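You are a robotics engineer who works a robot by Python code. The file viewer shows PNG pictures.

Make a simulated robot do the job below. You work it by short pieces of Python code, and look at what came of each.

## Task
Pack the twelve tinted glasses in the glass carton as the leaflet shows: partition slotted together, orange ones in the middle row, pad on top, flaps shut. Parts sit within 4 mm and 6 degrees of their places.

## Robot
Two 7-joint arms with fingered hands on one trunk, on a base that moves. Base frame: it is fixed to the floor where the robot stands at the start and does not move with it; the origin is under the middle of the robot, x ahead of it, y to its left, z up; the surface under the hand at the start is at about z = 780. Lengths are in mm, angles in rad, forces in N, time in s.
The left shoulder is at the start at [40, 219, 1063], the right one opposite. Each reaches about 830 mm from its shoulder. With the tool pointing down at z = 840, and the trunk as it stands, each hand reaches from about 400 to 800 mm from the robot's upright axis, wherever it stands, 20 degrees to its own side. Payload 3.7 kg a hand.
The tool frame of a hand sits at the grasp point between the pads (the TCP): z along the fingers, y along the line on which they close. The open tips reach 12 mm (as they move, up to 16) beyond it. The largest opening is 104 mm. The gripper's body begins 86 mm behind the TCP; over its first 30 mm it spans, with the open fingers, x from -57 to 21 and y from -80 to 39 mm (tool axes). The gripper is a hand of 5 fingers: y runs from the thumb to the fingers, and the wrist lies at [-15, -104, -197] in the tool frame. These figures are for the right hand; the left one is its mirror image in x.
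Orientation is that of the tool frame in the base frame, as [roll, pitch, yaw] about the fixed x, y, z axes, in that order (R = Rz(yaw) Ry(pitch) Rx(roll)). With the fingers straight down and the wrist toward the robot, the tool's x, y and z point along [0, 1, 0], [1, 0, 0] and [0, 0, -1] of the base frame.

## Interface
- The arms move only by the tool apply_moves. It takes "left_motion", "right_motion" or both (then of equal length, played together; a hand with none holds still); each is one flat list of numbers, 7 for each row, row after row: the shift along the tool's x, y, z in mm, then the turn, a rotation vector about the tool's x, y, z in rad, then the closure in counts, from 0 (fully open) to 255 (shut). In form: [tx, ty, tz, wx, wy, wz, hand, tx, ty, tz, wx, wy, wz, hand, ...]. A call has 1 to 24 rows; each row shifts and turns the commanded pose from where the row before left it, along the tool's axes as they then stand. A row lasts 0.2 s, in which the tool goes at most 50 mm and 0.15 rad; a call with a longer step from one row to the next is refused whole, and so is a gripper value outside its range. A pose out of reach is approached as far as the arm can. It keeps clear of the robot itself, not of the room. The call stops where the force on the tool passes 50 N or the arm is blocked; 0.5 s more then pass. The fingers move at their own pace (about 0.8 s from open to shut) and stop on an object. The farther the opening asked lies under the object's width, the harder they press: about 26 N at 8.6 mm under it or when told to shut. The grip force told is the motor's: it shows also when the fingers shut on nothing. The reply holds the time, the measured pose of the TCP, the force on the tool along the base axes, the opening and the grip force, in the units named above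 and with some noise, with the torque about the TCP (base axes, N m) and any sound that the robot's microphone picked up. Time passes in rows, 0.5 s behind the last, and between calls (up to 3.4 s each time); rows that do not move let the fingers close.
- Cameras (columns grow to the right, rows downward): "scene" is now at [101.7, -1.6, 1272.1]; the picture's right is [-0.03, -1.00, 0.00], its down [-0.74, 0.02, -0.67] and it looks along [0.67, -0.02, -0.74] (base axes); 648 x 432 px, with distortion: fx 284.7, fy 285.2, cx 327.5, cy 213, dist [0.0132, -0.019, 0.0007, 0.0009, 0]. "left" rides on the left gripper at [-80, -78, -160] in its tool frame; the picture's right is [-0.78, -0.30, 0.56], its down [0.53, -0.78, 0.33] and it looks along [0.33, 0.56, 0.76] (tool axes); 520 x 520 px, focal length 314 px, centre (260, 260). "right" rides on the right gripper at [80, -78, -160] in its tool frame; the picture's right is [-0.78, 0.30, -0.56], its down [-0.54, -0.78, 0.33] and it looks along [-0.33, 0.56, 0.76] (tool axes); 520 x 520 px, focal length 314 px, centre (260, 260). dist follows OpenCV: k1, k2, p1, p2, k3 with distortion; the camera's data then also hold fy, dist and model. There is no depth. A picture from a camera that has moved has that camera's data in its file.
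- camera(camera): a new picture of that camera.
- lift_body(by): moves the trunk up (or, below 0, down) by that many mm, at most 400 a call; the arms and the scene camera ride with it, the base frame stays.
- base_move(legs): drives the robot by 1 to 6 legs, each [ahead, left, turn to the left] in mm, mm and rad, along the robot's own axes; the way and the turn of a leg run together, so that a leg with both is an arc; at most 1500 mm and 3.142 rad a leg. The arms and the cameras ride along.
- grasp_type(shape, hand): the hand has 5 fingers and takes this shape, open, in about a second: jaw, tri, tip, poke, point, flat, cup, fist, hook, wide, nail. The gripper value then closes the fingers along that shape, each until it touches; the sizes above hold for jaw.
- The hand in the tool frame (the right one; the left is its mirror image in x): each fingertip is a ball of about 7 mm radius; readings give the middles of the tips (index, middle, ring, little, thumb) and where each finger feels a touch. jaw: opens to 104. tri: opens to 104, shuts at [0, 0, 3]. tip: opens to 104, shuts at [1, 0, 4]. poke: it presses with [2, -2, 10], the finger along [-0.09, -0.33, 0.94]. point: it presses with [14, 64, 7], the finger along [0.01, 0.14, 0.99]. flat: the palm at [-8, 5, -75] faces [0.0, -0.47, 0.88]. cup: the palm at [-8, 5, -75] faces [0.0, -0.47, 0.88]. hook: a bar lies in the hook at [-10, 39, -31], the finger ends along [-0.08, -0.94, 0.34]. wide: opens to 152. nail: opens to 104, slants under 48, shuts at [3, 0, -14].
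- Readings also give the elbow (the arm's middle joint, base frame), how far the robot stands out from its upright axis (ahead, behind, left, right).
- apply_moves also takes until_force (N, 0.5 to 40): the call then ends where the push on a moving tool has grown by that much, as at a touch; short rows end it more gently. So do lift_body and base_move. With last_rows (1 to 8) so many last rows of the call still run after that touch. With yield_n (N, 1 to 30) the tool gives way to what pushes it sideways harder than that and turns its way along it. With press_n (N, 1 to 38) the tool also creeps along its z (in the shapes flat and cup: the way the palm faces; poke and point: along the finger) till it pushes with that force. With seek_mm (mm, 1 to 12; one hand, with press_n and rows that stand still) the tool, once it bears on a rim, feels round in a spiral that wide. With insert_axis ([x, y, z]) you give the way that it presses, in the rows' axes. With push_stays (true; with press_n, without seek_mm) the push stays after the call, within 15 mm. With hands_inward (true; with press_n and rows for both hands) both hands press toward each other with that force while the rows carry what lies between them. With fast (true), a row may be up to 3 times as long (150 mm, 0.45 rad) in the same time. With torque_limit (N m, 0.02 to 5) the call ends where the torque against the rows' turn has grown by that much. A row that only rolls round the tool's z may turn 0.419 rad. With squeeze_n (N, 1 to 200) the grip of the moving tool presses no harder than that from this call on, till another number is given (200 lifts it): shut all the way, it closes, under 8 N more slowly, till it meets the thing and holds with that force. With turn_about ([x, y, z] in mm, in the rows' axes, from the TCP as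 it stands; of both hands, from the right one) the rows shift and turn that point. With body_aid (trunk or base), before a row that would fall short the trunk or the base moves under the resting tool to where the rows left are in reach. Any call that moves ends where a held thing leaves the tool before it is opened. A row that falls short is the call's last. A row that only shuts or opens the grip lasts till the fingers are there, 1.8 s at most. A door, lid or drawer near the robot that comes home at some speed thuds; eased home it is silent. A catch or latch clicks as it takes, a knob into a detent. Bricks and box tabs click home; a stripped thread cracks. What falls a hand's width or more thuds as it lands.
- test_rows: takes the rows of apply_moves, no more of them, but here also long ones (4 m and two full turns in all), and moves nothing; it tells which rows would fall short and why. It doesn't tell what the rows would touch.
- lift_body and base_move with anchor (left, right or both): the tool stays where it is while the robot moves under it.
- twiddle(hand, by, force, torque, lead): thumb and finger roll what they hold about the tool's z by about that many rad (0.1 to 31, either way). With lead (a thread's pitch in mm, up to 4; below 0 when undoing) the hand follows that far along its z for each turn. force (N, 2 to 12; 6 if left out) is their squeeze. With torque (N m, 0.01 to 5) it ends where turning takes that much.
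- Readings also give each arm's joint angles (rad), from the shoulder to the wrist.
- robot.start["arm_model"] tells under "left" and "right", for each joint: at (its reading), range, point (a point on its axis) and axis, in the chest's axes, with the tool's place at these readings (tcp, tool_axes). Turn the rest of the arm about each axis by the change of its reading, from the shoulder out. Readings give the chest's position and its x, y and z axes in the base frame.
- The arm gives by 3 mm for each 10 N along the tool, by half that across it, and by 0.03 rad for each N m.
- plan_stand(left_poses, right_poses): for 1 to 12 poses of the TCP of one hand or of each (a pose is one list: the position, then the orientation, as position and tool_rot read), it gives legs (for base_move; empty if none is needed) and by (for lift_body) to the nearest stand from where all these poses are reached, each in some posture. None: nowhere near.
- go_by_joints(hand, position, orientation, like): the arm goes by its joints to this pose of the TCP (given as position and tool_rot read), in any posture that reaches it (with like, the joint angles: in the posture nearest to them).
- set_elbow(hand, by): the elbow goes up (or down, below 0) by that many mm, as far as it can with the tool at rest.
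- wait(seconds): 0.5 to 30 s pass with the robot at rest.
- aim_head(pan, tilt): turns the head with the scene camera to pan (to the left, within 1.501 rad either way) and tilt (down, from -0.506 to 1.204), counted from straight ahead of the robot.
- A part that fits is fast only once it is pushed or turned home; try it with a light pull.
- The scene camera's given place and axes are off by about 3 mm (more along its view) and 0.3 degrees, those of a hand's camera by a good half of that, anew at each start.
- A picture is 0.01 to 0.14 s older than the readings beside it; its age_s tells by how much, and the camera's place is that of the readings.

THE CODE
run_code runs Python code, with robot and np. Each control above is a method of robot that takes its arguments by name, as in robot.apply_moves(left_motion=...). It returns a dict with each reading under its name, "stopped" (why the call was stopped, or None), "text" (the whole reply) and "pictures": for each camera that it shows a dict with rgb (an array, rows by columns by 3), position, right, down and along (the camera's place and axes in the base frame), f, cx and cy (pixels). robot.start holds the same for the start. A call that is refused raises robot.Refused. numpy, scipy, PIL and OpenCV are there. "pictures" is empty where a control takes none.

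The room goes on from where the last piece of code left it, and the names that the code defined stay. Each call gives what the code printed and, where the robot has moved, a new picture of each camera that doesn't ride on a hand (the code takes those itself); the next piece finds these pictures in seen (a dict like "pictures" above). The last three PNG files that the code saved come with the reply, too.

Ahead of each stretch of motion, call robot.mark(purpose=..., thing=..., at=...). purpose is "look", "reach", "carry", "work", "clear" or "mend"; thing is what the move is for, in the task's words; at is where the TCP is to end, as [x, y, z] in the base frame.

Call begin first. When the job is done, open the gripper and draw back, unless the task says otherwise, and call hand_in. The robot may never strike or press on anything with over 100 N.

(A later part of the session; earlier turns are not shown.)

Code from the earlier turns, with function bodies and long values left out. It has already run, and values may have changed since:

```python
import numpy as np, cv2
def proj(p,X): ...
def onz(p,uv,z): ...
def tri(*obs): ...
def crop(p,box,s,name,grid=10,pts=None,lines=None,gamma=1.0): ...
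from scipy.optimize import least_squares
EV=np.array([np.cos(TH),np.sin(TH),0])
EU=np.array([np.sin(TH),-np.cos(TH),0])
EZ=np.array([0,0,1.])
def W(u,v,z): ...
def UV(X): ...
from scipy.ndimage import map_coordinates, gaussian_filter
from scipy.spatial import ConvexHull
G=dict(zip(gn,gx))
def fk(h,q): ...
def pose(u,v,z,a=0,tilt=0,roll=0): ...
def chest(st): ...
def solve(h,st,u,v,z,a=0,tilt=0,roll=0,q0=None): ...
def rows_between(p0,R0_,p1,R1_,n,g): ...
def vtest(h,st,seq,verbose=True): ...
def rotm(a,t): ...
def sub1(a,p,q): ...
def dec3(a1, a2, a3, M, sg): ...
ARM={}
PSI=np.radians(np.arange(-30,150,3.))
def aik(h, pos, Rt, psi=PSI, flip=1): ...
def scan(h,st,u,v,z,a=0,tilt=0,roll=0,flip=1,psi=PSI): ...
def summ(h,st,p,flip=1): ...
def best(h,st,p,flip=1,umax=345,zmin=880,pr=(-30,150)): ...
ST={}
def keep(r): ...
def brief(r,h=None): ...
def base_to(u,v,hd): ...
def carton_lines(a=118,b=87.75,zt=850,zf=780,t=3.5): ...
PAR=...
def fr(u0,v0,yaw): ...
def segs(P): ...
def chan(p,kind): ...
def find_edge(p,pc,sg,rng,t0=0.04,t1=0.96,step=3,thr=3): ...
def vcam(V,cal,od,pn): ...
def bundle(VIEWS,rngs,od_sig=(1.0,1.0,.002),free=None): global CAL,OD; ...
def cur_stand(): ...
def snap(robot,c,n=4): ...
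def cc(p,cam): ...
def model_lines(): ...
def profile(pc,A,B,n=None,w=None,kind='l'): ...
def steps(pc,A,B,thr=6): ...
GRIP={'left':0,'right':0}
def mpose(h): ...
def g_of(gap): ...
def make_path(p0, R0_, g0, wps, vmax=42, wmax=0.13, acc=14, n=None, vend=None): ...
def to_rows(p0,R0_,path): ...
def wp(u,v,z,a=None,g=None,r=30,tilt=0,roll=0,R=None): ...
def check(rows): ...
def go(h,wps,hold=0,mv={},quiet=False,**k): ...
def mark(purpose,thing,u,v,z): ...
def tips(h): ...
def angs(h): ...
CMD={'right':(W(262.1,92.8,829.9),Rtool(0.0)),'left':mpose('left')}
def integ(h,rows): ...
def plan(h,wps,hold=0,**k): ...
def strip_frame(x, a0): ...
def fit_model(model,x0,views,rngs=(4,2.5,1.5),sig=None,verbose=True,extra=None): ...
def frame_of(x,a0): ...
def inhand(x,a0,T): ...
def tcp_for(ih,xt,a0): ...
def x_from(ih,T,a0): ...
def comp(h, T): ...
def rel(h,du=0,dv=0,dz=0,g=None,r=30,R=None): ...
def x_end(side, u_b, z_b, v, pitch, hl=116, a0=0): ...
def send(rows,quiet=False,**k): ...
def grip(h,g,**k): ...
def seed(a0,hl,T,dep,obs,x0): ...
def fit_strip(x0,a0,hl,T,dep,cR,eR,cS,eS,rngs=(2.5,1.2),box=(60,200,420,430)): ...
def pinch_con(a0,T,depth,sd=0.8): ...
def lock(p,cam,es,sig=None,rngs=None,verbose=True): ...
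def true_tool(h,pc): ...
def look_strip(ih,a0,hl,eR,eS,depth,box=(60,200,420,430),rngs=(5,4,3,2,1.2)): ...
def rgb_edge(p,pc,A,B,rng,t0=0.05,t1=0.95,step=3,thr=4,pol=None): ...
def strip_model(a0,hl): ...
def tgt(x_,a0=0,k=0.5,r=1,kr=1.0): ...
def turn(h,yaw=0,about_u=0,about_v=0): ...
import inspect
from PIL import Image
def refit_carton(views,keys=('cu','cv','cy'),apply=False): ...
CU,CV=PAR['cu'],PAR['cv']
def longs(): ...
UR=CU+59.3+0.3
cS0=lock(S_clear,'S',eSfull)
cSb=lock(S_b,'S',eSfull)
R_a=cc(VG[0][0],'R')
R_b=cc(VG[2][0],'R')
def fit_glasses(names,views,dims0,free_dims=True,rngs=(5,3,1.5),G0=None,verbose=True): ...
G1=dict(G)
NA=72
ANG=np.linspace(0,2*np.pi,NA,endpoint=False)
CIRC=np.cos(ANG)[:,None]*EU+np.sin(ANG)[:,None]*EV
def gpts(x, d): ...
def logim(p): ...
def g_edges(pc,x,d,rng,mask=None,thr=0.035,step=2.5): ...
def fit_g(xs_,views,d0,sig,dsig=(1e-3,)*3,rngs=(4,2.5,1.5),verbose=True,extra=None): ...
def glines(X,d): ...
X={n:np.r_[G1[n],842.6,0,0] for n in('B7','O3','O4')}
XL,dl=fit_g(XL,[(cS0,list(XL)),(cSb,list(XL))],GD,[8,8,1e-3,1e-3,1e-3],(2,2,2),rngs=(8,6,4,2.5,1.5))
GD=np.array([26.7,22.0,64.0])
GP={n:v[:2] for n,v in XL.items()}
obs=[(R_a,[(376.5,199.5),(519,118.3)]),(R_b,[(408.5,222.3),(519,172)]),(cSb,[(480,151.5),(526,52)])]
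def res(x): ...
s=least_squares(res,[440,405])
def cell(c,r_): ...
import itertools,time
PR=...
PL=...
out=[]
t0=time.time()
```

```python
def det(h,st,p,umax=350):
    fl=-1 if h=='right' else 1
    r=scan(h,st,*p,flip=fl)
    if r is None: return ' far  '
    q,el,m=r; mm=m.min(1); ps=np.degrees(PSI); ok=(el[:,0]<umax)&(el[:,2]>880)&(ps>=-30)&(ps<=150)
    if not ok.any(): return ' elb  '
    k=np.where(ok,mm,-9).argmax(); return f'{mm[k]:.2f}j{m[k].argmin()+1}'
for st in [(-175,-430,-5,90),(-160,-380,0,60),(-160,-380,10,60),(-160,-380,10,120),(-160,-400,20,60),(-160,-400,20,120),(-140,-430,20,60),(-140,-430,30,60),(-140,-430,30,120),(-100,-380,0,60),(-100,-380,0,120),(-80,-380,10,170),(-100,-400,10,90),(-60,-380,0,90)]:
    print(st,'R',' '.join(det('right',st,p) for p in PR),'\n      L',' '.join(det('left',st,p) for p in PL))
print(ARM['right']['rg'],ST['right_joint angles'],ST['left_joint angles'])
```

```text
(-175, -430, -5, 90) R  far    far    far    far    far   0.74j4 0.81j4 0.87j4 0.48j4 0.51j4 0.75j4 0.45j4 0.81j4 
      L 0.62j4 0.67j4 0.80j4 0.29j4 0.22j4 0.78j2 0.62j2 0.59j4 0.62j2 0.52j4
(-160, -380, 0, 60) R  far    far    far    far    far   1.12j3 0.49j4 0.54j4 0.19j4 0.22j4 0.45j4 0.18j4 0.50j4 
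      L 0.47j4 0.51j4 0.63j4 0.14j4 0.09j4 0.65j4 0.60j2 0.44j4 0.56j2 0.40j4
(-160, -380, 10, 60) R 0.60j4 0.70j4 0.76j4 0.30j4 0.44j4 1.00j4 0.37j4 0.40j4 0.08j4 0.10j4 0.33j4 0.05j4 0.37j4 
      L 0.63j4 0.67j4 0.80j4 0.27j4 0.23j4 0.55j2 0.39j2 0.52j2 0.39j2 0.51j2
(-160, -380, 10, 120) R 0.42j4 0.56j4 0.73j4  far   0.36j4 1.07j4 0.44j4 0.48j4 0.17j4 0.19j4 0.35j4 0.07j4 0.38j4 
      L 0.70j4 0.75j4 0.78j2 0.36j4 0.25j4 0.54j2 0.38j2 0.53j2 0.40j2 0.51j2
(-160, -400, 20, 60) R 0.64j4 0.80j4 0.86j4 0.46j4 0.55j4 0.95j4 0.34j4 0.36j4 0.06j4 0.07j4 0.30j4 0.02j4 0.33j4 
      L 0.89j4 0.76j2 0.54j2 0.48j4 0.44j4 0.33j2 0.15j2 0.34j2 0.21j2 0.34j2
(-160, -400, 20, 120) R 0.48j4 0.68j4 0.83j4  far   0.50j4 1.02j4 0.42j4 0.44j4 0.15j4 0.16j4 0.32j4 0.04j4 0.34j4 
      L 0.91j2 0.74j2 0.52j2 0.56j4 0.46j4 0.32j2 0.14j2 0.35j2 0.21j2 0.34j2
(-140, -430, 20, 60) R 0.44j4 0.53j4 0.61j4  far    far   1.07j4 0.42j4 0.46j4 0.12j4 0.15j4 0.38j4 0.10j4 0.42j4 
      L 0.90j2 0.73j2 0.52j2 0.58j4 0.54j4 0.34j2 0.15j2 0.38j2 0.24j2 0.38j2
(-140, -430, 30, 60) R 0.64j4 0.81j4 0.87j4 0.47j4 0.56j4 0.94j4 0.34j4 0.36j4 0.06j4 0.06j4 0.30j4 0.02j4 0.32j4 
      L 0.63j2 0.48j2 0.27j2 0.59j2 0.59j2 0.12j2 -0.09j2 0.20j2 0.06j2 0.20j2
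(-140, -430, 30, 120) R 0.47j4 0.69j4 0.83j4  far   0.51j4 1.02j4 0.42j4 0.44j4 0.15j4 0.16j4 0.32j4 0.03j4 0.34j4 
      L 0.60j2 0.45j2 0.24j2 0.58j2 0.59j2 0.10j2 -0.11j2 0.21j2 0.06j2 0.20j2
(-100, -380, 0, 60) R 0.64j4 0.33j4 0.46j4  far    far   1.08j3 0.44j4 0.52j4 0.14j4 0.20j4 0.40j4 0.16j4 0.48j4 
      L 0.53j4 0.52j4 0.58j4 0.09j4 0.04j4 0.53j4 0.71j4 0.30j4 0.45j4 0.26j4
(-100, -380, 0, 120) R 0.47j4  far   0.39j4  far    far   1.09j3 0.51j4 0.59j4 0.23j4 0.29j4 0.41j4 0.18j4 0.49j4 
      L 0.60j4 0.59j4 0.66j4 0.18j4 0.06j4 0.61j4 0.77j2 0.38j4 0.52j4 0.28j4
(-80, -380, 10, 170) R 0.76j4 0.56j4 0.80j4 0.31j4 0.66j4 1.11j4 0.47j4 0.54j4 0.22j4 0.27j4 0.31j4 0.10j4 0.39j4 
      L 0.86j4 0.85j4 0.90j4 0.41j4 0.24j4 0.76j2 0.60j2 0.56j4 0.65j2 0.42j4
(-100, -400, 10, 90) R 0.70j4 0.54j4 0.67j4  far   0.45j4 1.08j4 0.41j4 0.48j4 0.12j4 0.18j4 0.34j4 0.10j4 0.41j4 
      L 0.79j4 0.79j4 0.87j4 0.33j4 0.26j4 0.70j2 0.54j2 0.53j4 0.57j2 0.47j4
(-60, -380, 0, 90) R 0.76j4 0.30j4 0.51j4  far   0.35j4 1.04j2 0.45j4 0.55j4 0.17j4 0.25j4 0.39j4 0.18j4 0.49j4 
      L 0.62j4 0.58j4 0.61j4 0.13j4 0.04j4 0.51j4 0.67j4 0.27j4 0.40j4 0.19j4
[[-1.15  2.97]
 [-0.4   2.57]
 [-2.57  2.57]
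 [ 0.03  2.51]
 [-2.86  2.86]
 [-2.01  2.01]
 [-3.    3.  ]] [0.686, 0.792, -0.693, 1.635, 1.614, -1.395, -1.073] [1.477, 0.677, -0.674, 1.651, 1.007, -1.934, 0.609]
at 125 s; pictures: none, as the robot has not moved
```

```python
PR=[(*GP['B8'],841,0),(*GP['B7'],841,20),(*GP['B7'],920,20),(*GP['O4'],841,0),(*GP['O4'],920,0),(*cell(4,1),845,45),(*cell(3,1),845,60),(*cell(4,1),935,45),(*cell(3,1),935,60)]
PL=[(*GP['B3'],841,-55),(*GP['B3'],935,-55),(*GP['B2'],841,-35),(*cell(1,1),845,-45),(*cell(2,1),845,-60),(*cell(2,1),935,-60)]
out=[]
for st in itertools.product((-190,-175,-160,-145),(-385,-400,-415),(0,5,10,15,20),(30,60,90,120)):
    a=[best('right',st,p,-1) for p in PR]
    if min(a)<0.1: continue
    b=[best('left',st,p,1,umax=1e4) for p in PL]
    out.append((round(min(min(a),min(b)),2),st,round(min(a),2),int(np.argmin(a)),round(min(b),2),int(np.argmin(b))))
out.sort(key=lambda t:-t[0])
for o in out[:12]: print(o)
print('B')
PR2=[(*GP['O3'],841,0),(*GP['O3'],930,0),(*cell(4,2),845,30),(*cell(3,2),845,45),(*cell(4,2),935,30),(*cell(3,2),935,45)]
PL2=[(*GP['O1'],841,-40),(*GP['O2'],841,-45),(*GP['O2'],935,-45),(*cell(1,2),845,-30),(*cell(2,2),845,-45),(*cell(1,2),935,-30)]
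PL3=[(*GP['B1'],841,-45),(*GP['B4'],841,-45),(*GP['B4'],935,-45),(*GP['B5'],841,-60),(*GP['B5'],935,-60),(*GP['B6'],841,-60),(*GP['B6'],935,-60),(*cell(4,3),845,-45),(*cell(3,3),845,-60),(*cell(2,3),845,-60),(*cell(2,3),935,-60)]
PR3=[(*GP['B6'],841,60),(*GP['B6'],935,60),(*cell(1,3),845,45),(*cell(1,3),935,45),(*cell(2,3),935,60)]
for st in [(-175,-430,-5,90),(-175,-460,0,60),(-175,-460,0,120),(-160,-480,5,90),(-160,-500,5,60),(-160,-520,0,60),(-160,-540,0,60),(-160,-540,-10,60),(-160,-560,0,60)]:
    print(st,'R',' '.join(det('right',st,p) for p in PR2),' L',' '.join(det('left',st,p) for p in PL2),'\n      L3',' '.join(det('left',st,p) for p in PL3),' R3',' '.join(det('right',st,p) for p in PR3))
```

```text
(np.float64(0.44), (-175, -385, 5, 30), np.float64(0.44), 7, np.float64(0.44), 1)
(np.float64(0.43), (-175, -385, 5, 60), np.float64(0.43), 3, np.float64(0.43), 1)
(np.float64(0.42), (-160, -385, 5, 30), np.float64(0.42), 7, np.float64(0.42), 1)
(np.float64(0.41), (-160, -385, 5, 60), np.float64(0.41), 7, np.float64(0.41), 1)
(np.float64(0.41), (-160, -385, 5, 90), np.float64(0.41), 7, np.float64(0.42), 1)
(np.float64(0.4), (-145, -385, 5, 30), np.float64(0.4), 7, np.float64(0.41), 1)
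(np.float64(0.4), (-145, -400, 10, 120), np.float64(0.4), 1, np.float64(0.4), 4)
(np.float64(0.4), (-145, -415, 10, 30), np.float64(0.4), 1, np.float64(0.4), 4)
(np.float64(0.39), (-190, -385, 5, 30), np.float64(0.39), 3, np.float64(0.4), 4)
(np.float64(0.39), (-145, -385, 5, 60), np.float64(0.39), 7, np.float64(0.4), 1)
(np.float64(0.39), (-145, -385, 5, 90), np.float64(0.39), 7, np.float64(0.41), 1)
(np.float64(0.39), (-145, -400, 10, 30), np.float64(0.39), 7, np.float64(0.42), 4)
B
(-175, -430, -5, 90) R 0.81j4 0.91j4 0.48j4 0.51j4 0.41j4 0.45j4  L 0.80j4 0.24j4 0.15j4 0.59j4 0.62j2 0.52j4 
      L3 0.66j4 0.14j4 0.05j4 -0.06j4  far   0.00j4  far   0.23j2 0.47j2 0.61j4 0.55j4  R3 0.30j4 0.22j4 0.29j4 0.22j4 0.29j4
(-175, -460, 0, 60) R 0.76j4 0.82j4 0.49j4 0.53j4 0.45j4 0.49j4  L 0.88j2 0.37j4 0.33j4 0.64j2 0.51j2 0.65j2 
      L3 0.83j4 0.26j4 0.22j4 0.05j4 -0.00j4 0.11j4 0.06j4 0.14j2 0.38j2 0.56j2 0.56j2  R3 0.28j4 0.24j4 0.30j4 0.26j4 0.33j4
(-175, -460, 0, 120) R 0.63j4 0.79j4 0.56j4 0.60j4 0.47j4 0.50j4  L 0.85j2 0.45j4 0.34j4 0.64j2 0.50j2 0.65j2 
      L3 0.91j4 0.35j4 0.24j4 0.15j4 0.02j4 0.21j4 0.08j4 0.14j2 0.37j2 0.56j2 0.56j2  R3 0.37j4 0.26j4 0.37j4 0.27j4 0.35j4
(-160, -480, 5, 90) R 0.71j4 0.82j4 0.51j4 0.55j4 0.45j4 0.49j4  L 0.73j2 0.53j4 0.45j4 0.57j2 0.43j2 0.58j2 
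      L3 1.06j4 0.45j4 0.38j4 0.23j4 0.14j4 0.27j4 0.19j4 0.09j2 0.32j2 0.50j2 0.51j2  R3 0.35j4 0.27j4 0.34j4 0.27j4 0.34j4
(-160, -500, 5, 60) R 0.53j4 0.61j4 0.56j4 0.60j4 0.52j4 0.57j4  L 0.69j2 0.57j4 0.53j4 0.56j2 0.42j2 0.57j2 
      L3 1.07j2 0.49j4 0.45j4 0.26j4 0.22j4 0.31j4 0.27j4 0.08j2 0.31j2 0.49j2 0.50j2  R3 0.37j4 0.33j4 0.38j4 0.34j4 0.41j4
(-160, -520, 0, 60) R  far    far   0.71j4 0.77j4 0.68j4 0.73j4  L 0.78j2 0.57j4 0.53j4 0.65j2 0.51j2 0.66j2 
      L3 1.13j6 0.50j4 0.46j4 0.26j4 0.22j4 0.31j4 0.27j4 0.17j2 0.40j2 0.58j2 0.59j2  R3 0.50j4 0.46j4 0.53j4 0.50j4 0.57j4
(-160, -540, 0, 60) R  far    far   0.80j4 0.86j4 0.77j4 0.82j4  L 0.73j2 0.65j4 0.61j4 0.63j2 0.49j2 0.64j2 
      L3 1.10j2 0.58j4 0.54j4 0.34j4 0.29j4 0.38j4 0.34j4 0.16j2 0.38j2 0.57j2 0.58j2  R3 0.57j4 0.53j4 0.61j4 0.58j4 0.65j4
(-160, -540, -10, 60) R  far    far   0.98j4 1.03j2 0.94j4 1.01j4  L 1.02j2 0.49j4 0.45j4 0.83j4 0.73j2 0.80j4 
      L3 1.06j4 0.44j4 0.40j4 0.21j4 0.16j4 0.24j4 0.20j4 0.39j2 0.61j2 0.80j2 0.80j4  R3 0.59j2 0.59j2 0.78j4 0.75j4 0.83j4
(-160, -560, 0, 60) R  far    far   0.89j4 0.95j4 0.86j4 0.92j4  L 0.66j2 0.73j4 0.69j4 0.61j2 0.45j2 0.62j2 
      L3 1.04j2 0.66j4 0.62j4 0.41j4 0.37j4 0.46j4 0.42j4 0.13j2 0.36j2 0.55j2 0.56j2  R3 0.64j4 0.61j4 0.70j4 0.66j4 0.74j4
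at 125 s; pictures: none, as the robot has not moved
```

```python
mark('clear','short partition strip',UR+10,CV,935)
r=grip('right',g_of(14))
r=go('right',[rel('right',dz=60,r=25),wp(UR+25,CV+5,935,a=75)])
mark('reach','blue glass',*GP['B8'],885)
for h in('right','left'):
    r=keep(robot.grasp_type(shape='tip',hand=h)); GRIP[h]=0; print(h,r[h+'_fingertips'],r[h+'_finger_gap'])
legs=base_to(-160,-387,6); print(legs)
r=keep(robot.base_move(legs=legs)); print(r['stopped'],cur_stand())
for h in('right','left'): CMD[h]=mpose(h); print(h,UV(CMD[h][0]),angs(h),UV(ST[h+'_elbow']))
Ss=snap(robot,'scene',3); Image.fromarray(Ss['rgb']).resize((1296,864),Image.LANCZOS).save('b.png')
```

```text
stopped:  | t 126.5
  right uv [ 56.24  -4.76 829.5 ] err [0.36 0.89 0.99] mrad [-4.83  0.51  2.67] F [ 0.   -0.41  0.4 ] gap 16.9 ff 0.1 elb [ 279. -270.  982.]
  >> left_mean force: [0.05, -0.01, 0.02] | right_mean force: [0.09, -0.07, -0.08]
stopped:  | t 128.5
  right uv [ 79.51  -0.37 935.2 ] err [-0.81 -1.03  0.2 ] mrad [1.37 1.28 5.59] F [ 0.2  -0.46  0.5 ] gap 16.9 ff 0.2 elb [ 302. -260. 1026.]
right [[0.6, 55.8, 2.5], [-8.8, -5.9, -44.4], [-24.5, -7.2, -55.6], [-36.0, -8.0, -62.2], [0.1, -59.0, 2.8]] 96.1
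left [[-0.4, 58.8, 2.1], [8.6, -4.4, -42.0], [25.2, -6.6, -49.3], [37.4, -9.6, -55.2], [-0.1, -59.1, 2.5]] 97.7
[[43.61588367089861, -16.093510012417287, 0.1923392041388943]]
None (np.float64(-156.0425559292521), np.float64(-387.3758133119132), np.float64(6.381635491039565), np.float64(89.20000000000005))
right [  4.51  86.02 934.4 ] [86.16 -0.21  0.17] [ 273.95 -126.03 1027.2 ]
left [-462.42  119.35 1161.7 ] [6.45 0.03 0.06] [-596.26 -139.15 1143.8 ]
at 132 s; pictures: scene, b.png
```

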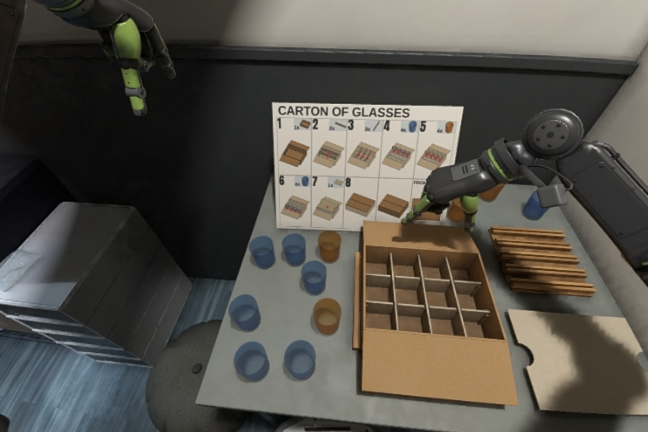

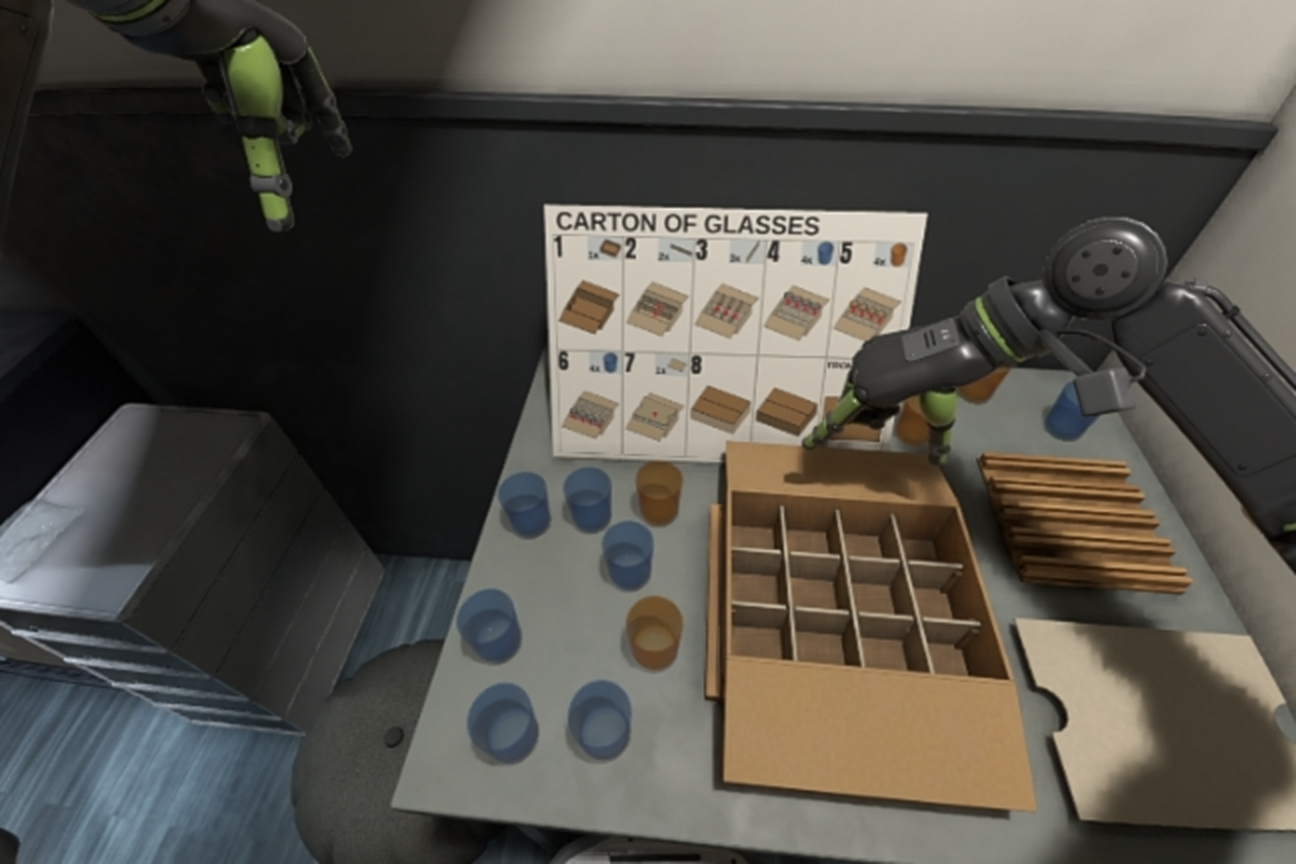

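```python
eSA='rimN rimF rimL:0.05:0.9 rimR:0.05:0.9 nf nfL nfR ff:0.03:0.3 ffL tF:0.02:0.3 tL:0.02:0.7 pF:0.05:0.3 pL1 pL2'
cS=lock(Ss,'S',eSA,sig=(4,4,1,.001,.001,.005),rngs=(5,3,2,1.3))
def grid_lines():
    C=fr(PAR['cu'],PAR['cv'],PAR['cy']); L=[]
    for v in(-29.6,29.6):
        for d in(-1.5,1.5): L.append((C(-116,v+d,834.6),C(116,v+d,834.6)))
    for u in(-59.3,0,59.3):
        for d in(-1.5,1.5): L.append((C(u+d,-86.5,834.6),C(u+d,86.5,834.6)))
    return L
crop(cS,(345,215,525,350),7.5,'a.png',lines=grid_lines()+model_lines(),grid=20,gamma=0.8)
Rr=snap(robot,'right',3); Ll=snap(robot,'left',3)
Image.fromarray(np.hstack([Ll['rgb'],Rr['rgb']])).resize((1560,780),Image.LANCZOS).save('b.png')
```

```text
lock S [ 0.35 -0.19 -0.15] [0.59 0.03 0.98]  rimN:0.2 rimF:0.1 rimL:0.4 rimR:-0.1 nf:0.1 nfL:0.1 nfR:-0.2 ff:-0.3 ffL:-0.0 tF:-0.0 tL:0.1 pF:0.2 pL1:-0.1 pL2:-0.0
at 134 s; pictures: a.png, b.png
```

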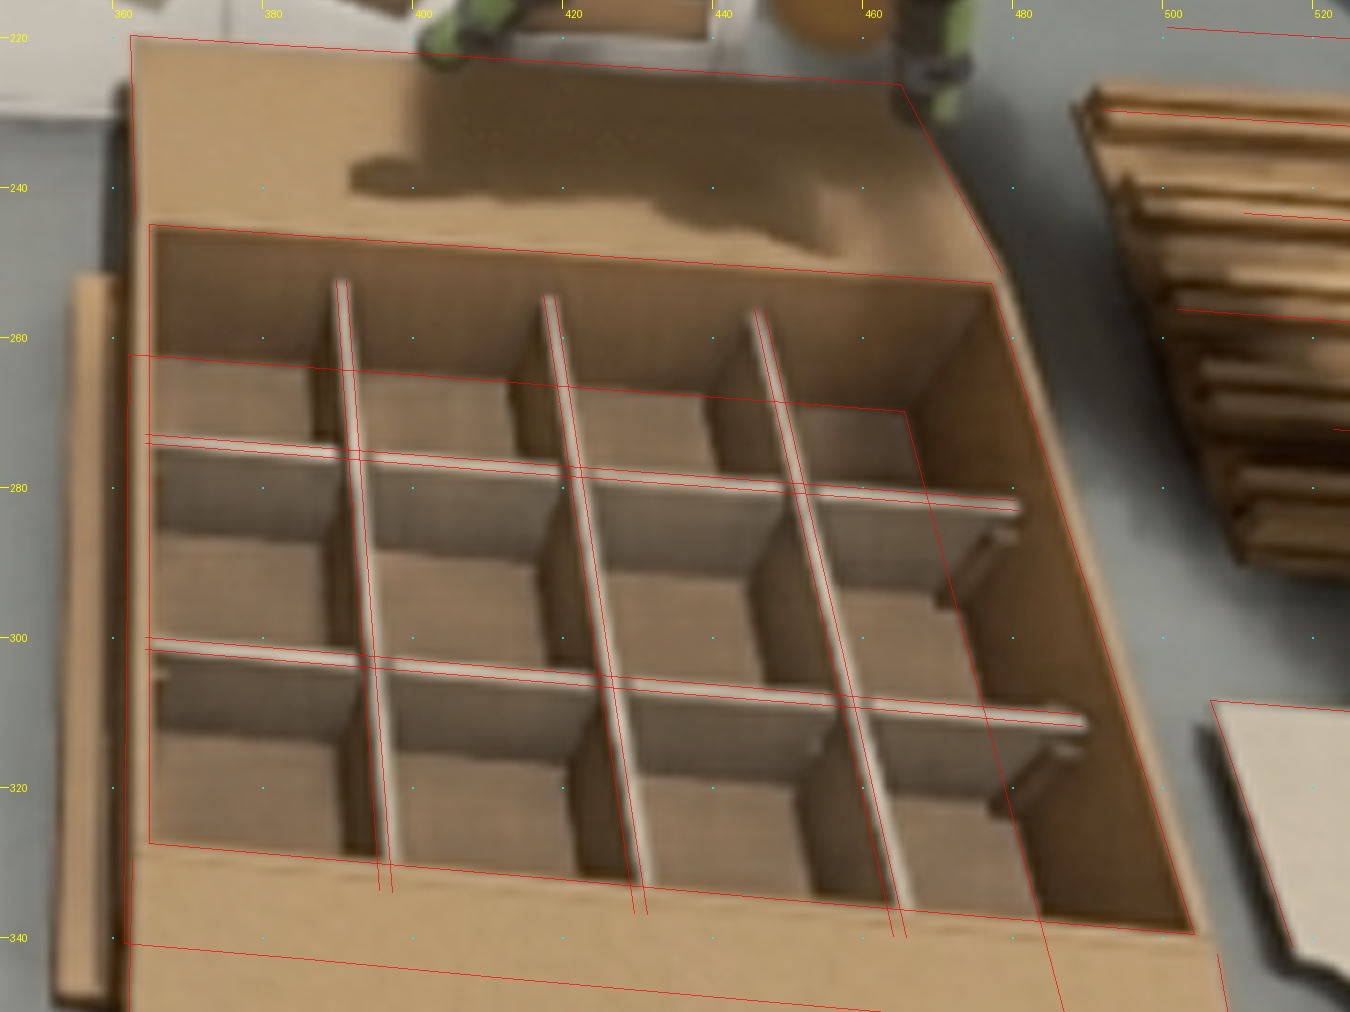

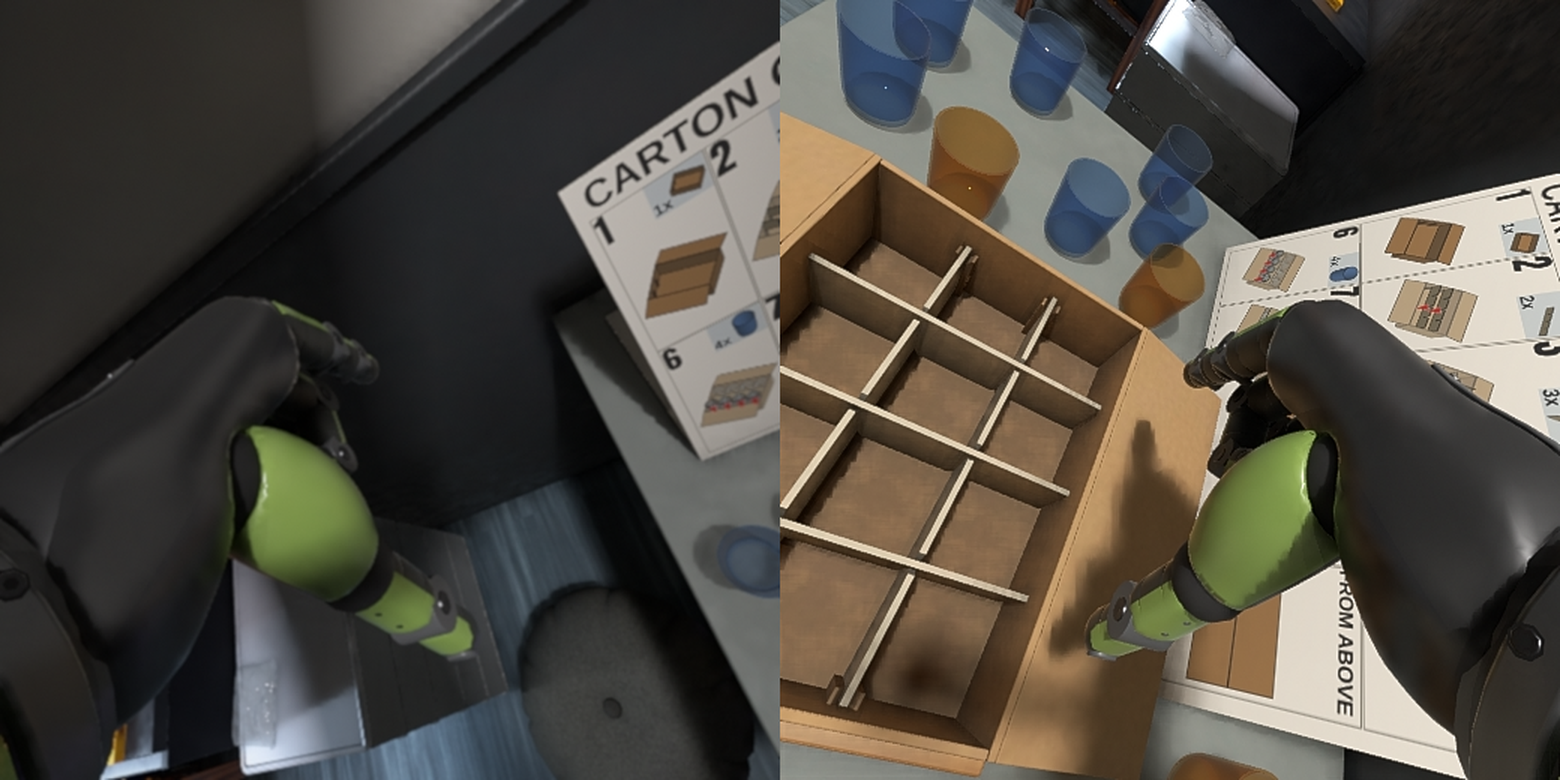

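```python
def go2(spec,mv={},quiet=False):
    # spec: hand -> (wps, kwargs, delay rows)
    R_={}
    for h,s in spec.items():
        wps,k=s[0],s[1]; d=s[2] if len(s)>2 else 0
        R_[h]=[0,0,0,0,0,0,float(GRIP[h])]*d+plan(h,wps,0,**k)
    n=max(len(v) for v in R_.values())//7
    for h,v in R_.items(): R_[h]=v+[0,0,0,0,0,0,v[-1]]*(n-len(v)//7)
    print('rows',n); check(R_); return send(R_,quiet,**mv)
PRE=g_of(68)
mark('reach','blue glasses',*GP['B8'],878)
r=go2({'right':([wp(200,190,930,a=35,g=PRE*0.6,r=80),wp(*GP['B8'],905,a=0,g=PRE,r=22),wp(*GP['B8'],878,a=0,g=PRE)],{}),
       'left':([wp(*GP['B3'],925,a=-55,g=PRE,r=40),wp(*GP['B3'],878,a=-55,g=PRE)],{})})
for h in('right','left'): print(h,ST[h+'_fingertips'])
Ss=snap(robot,'scene',3); Rr=snap(robot,'right',3); Ll=snap(robot,'left',3)
Image.fromarray(Ll['rgb']).resize((1040,1040),Image.LANCZOS).save('a.png'); Image.fromarray(Rr['rgb']).resize((1040,1040),Image.LANCZOS).save('b.png'); Image.fromarray(Ss['rgb']).resize((1296,864),Image.LANCZOS).save('c.png')
```

```text
rows 15
stopped:  | t 138.5
  right uv [328.1  276.44 878.2 ] err [ 1.5  -0.06  0.2 ] mrad [-1.59 -3.   -0.42] F [-0.04 -0.61 -0.1 ] gap 66.9 ff 0.1 elb [ 276. -118. 1054.]
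  left uv [-224.     16.65  881.1 ] err [0.71 0.08 3.1 ] mrad [-4.58 -3.93 -0.48] F [0.29 0.34 0.2 ] gap 67.9 ff 0.1 elb [-567. -167.  997.]
right [[0.1, 41.8, 4.1], [-8.7, -3.5, -47.1], [-25.3, -6.9, -54.8], [-36.0, -8.0, -62.2], [-0.1, -41.9, 2.8]]
left [[0.4, 40.6, 3.9], [8.9, -4.1, -47.5], [24.4, -7.6, -55.9], [36.9, -7.5, -62.4], [0.2, -42.1, 2.5]]
at 139 s; pictures: scene, a.png, b.png, c.png
```

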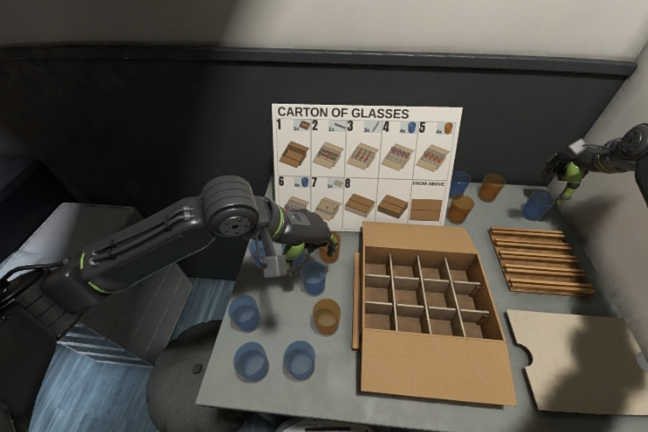

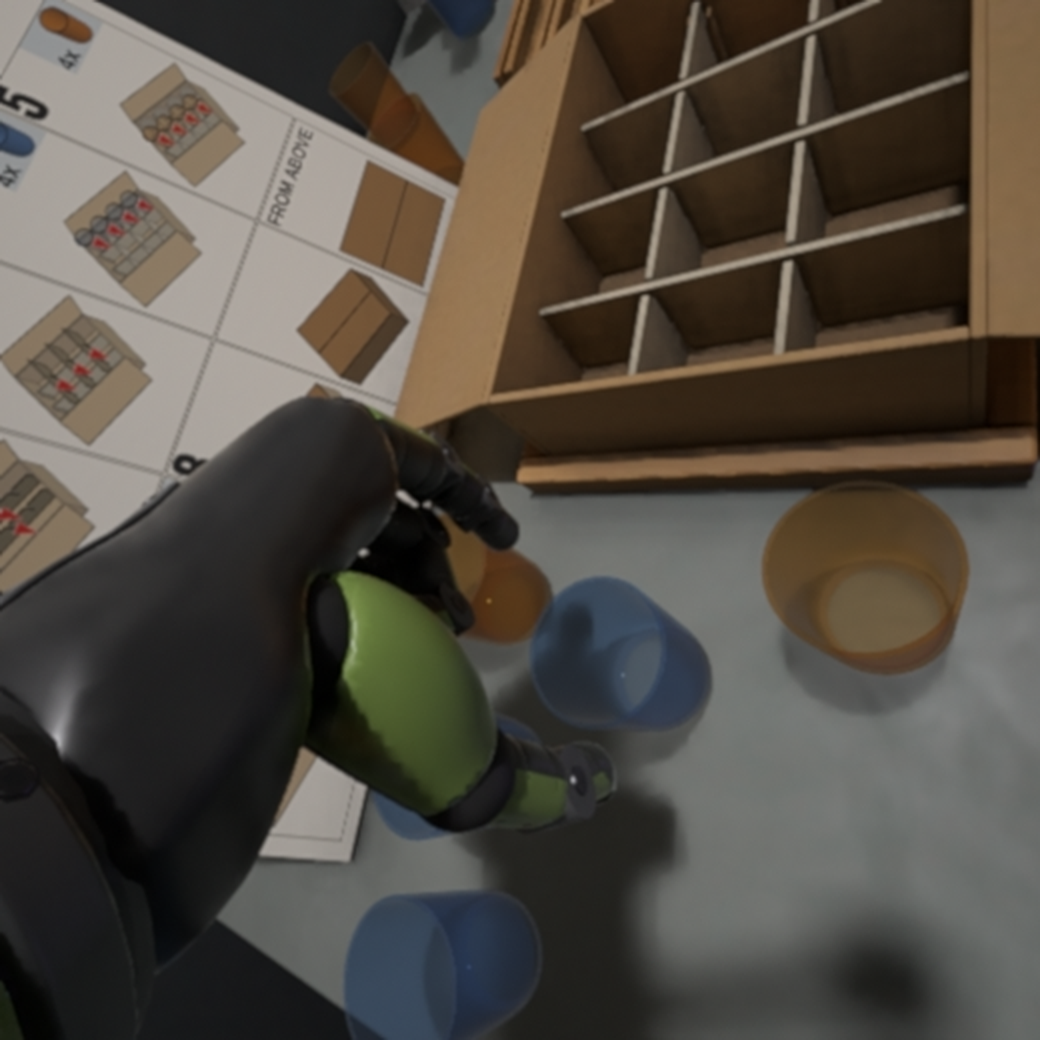

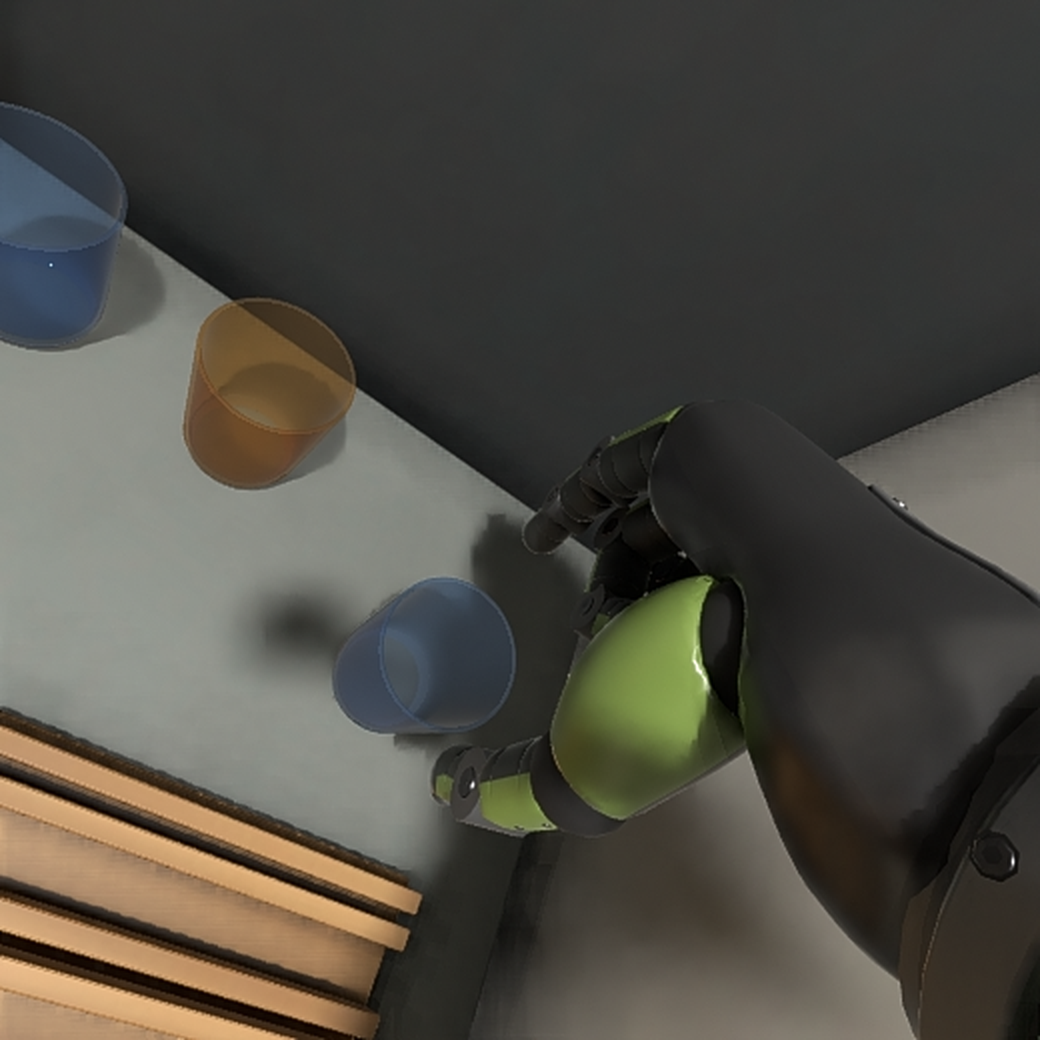

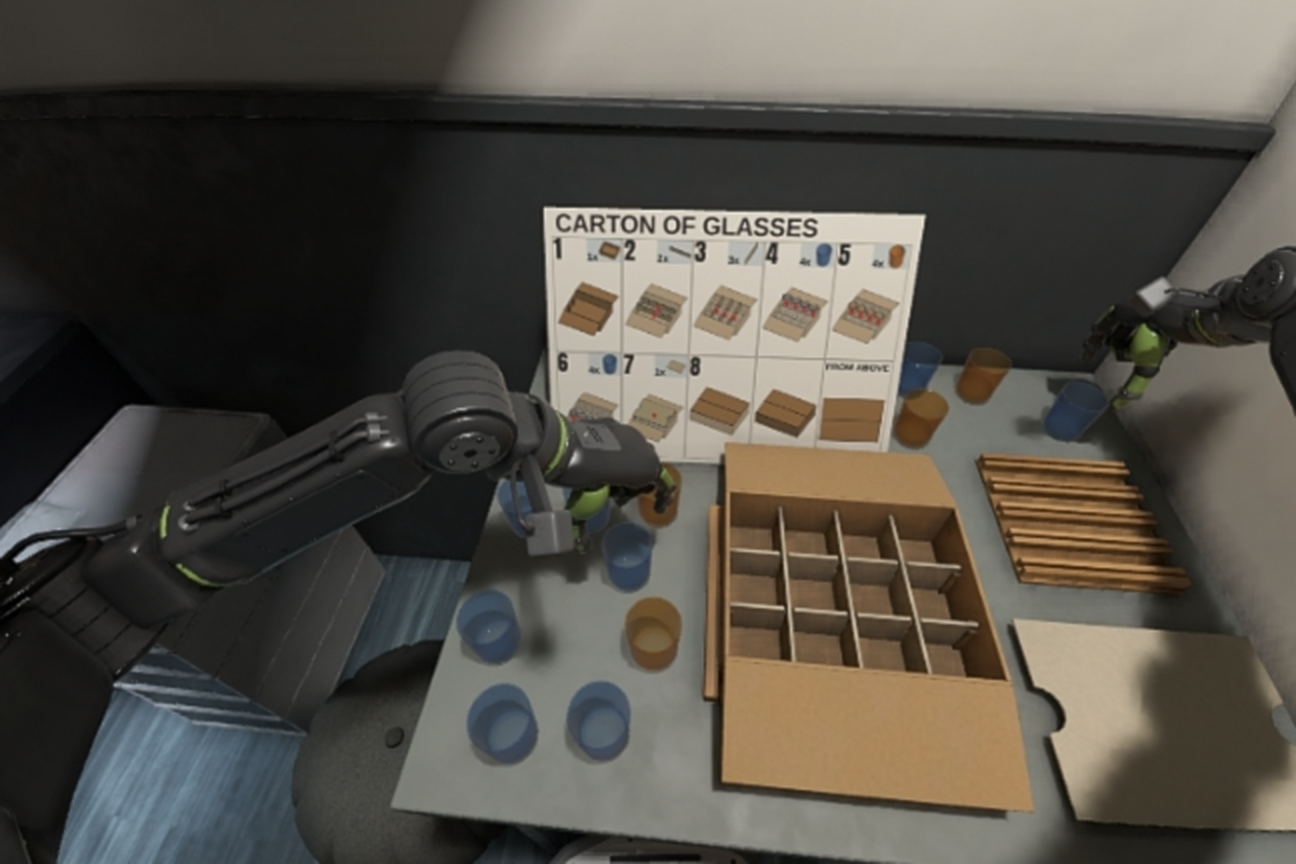

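```python
cR=cc(Rr,'R'); cL=cc(Ll,'L')
def tipsW(h):
    p,R_=mpose(h); return [p+R_@np.array(t) for t in ST[h+'_fingertips']]
def toolgrid(h,x,ys,zs):
    p,R_=mpose(h); L=[]
    for y in ys: L.append((p+R_@np.array([x,y,zs[0]]),p+R_@np.array([x,y,zs[-1]])))
    for z in zs: L.append((p+R_@np.array([x,ys[0],z]),p+R_@np.array([x,ys[-1],z])))
    return L
crop(cR,(245,190,355,330),9,'a.png',pts=tipsW('right'),gamma=0.5,grid=10)
crop(cR,(200,340,330,430),9,'b.png',pts=tipsW('right'),gamma=0.6,grid=10)
crop(cL,(170,190,320,430),5.5,'c.png',pts=tipsW('left'),gamma=0.5,grid=10)
```

```text
at 139 s; pictures: a.png, b.png, c.png
```

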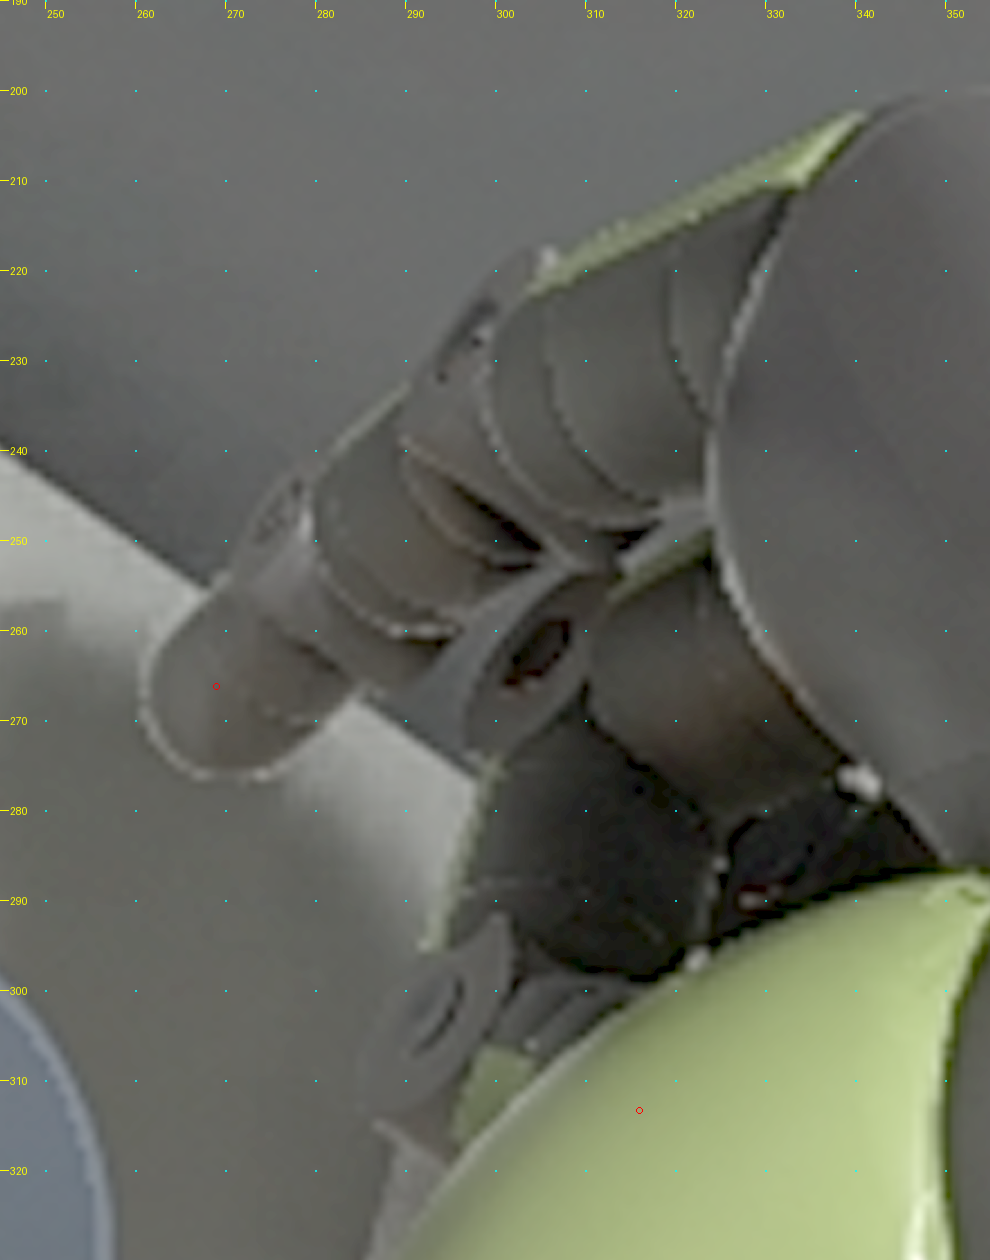

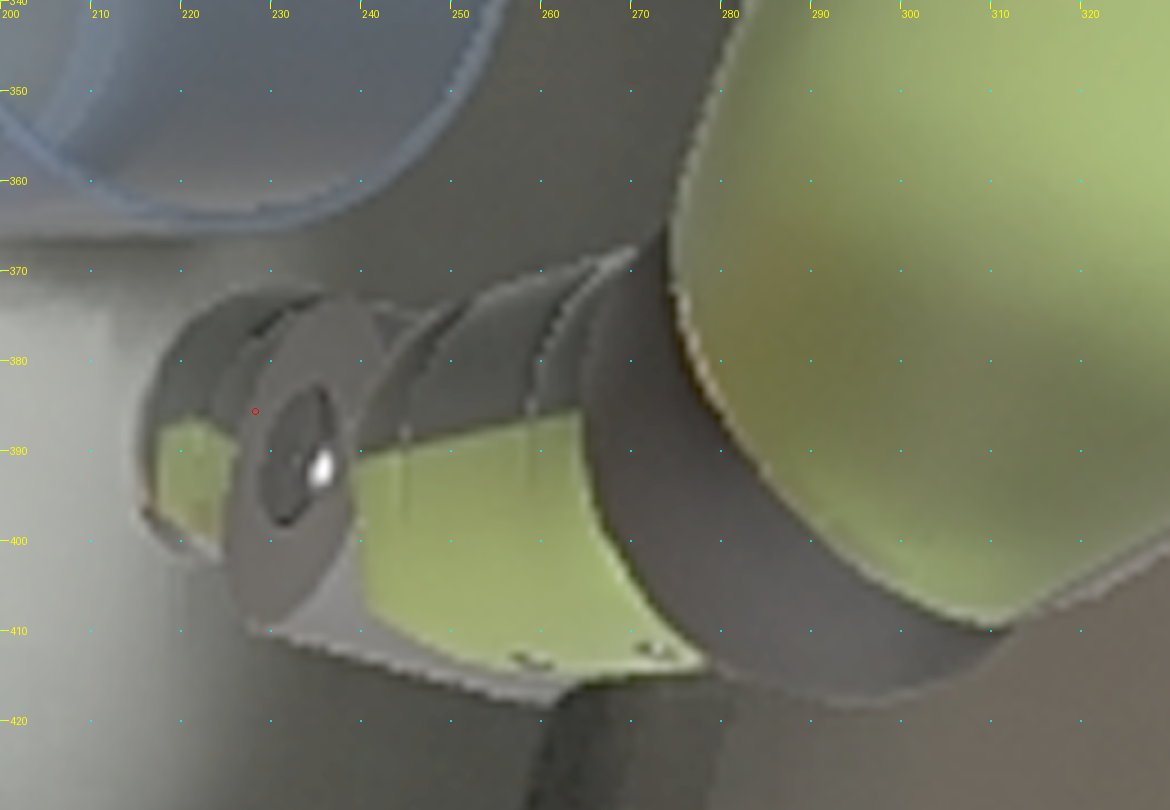

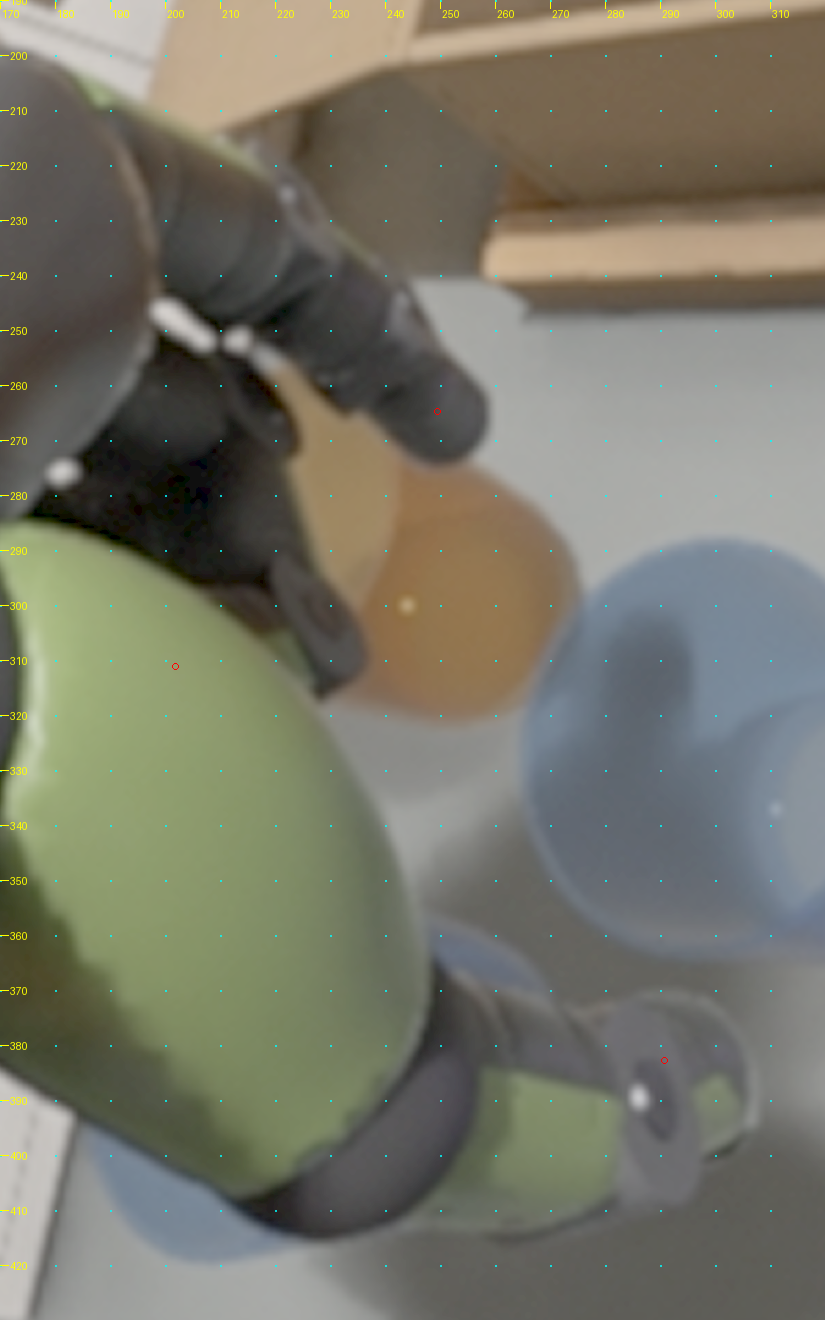

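```python
p,R_=mpose('right')
def ray_t(pc,uv):
    a=R_.T@(pc['position']-p); b=R_.T@(onz(pc,uv,800)-p); d=(b-a)/np.linalg.norm(b-a); return a,d
def at_dist(uv,c,l):
    a,d=ray_t(cR,uv); t=(c-a)@d; e=l*l-np.sum((a+t*d-c)**2); return a+(t-np.sqrt(max(e,0)))*d
def at_x(uv,x):
    a,d=ray_t(cR,uv); return a+(x-a[0])/d[0]*d
ti=np.array(ST['right_fingertips'][0]); tt=np.array(ST['right_fingertips'][4])
for l in(17,19,21):
    dip=at_dist((281.5,254),ti,l); pip=at_dist((303,237),dip,25); ip=at_dist((245.5,396),tt,l); mcp=at_dist((293,390),ip,32)
    print(l,'dip',dip,'pip',pip,'ip',ip,'mcp',mcp)
for x_ in(7,9,11): print('pins x',x_,at_x((274.5,247),x_),at_x((296.5,227),x_),at_x((233,390.5),x_))
for x_ in(0,-3,-6): print('mid pins',x_,at_x((304.5,263),x_),at_x((293.5,302),x_))
print('cam',R_.T@(cR['position']-p))
XR,_=fit_g({'B8':np.r_[GP['B8'],843,0,0]},[(cR,['B8'])],GD,[5,5,2,1e-3,1e-3],rngs=(6,4,2.5,1.5)); print(XR)
XLh,_=fit_g({n:np.r_[GP[n],843,0,0] for n in('B3','O2')},[(cL,['B3','O2'])],GD,[5,5,2,1e-3,1e-3],rngs=(6,4,2.5,1.5)); print(XLh)
crop(cR,(140,260,300,420),7,'a.png',lines=glines(XR,GD),pts=tipsW('right'),gamma=0.8,grid=20)
crop(cL,(230,0,520,420),3,'b.png',lines=glines(XLh,GD)+grid_lines()+model_lines(),pts=tipsW('left'),gamma=0.7,grid=20)
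```

```text
17 dip [  2.63  43.57 -12.62] pip [  5.55  43.39 -37.45] ip [ -3.17 -46.38 -13.31] mcp [ -7.28 -42.43 -44.8 ]
19 dip [  3.66  41.96 -14.56] pip [  6.71  41.48 -39.37] ip [ -1.96 -46.86 -15.45] mcp [ -5.61 -43.13 -47.02]
21 dip [  4.6   40.47 -16.37] pip [  7.79  39.71 -41.15] ip [ -0.81 -47.31 -17.48] mcp [ -4.02 -43.8  -49.12]
pins x 7 [ 7.   48.77 -8.06] [  7.    55.62 -28.74] [  7.   -47.71 -18.08]
pins x 9 [  9.    45.28 -12.23] [  9.    51.94 -32.34] [  9.   -48.57 -21.97]
pins x 11 [ 11.    41.79 -16.4 ] [ 11.    48.27 -35.95] [ 11.   -49.43 -25.87]
mid pins 0 [  0.    27.06 -37.97] [  0.     0.88 -37.71]
mid pins -3 [ -3.    31.03 -33.38] [ -3.     3.88 -33.1 ]
mid pins -6 [ -6.    35.01 -28.79] [ -6.     6.87 -28.5 ]
cam [  80.4   -79.36 -161.01]
 B8:-0.0/0.2(100)
{'B8': array([326.1 , 276.68, 844.41,   0.  ,   0.  ])}
 B3:-0.0/0.2(93) O2:0.0/0.2(86)
{'B3': array([-223.32,   15.29,  842.8 ,   -0.  ,    0.  ]), 'O2': array([-188.32,  -65.65,  842.32,   -0.  ,   -0.  ])}
at 139 s; pictures: a.png, b.png
```

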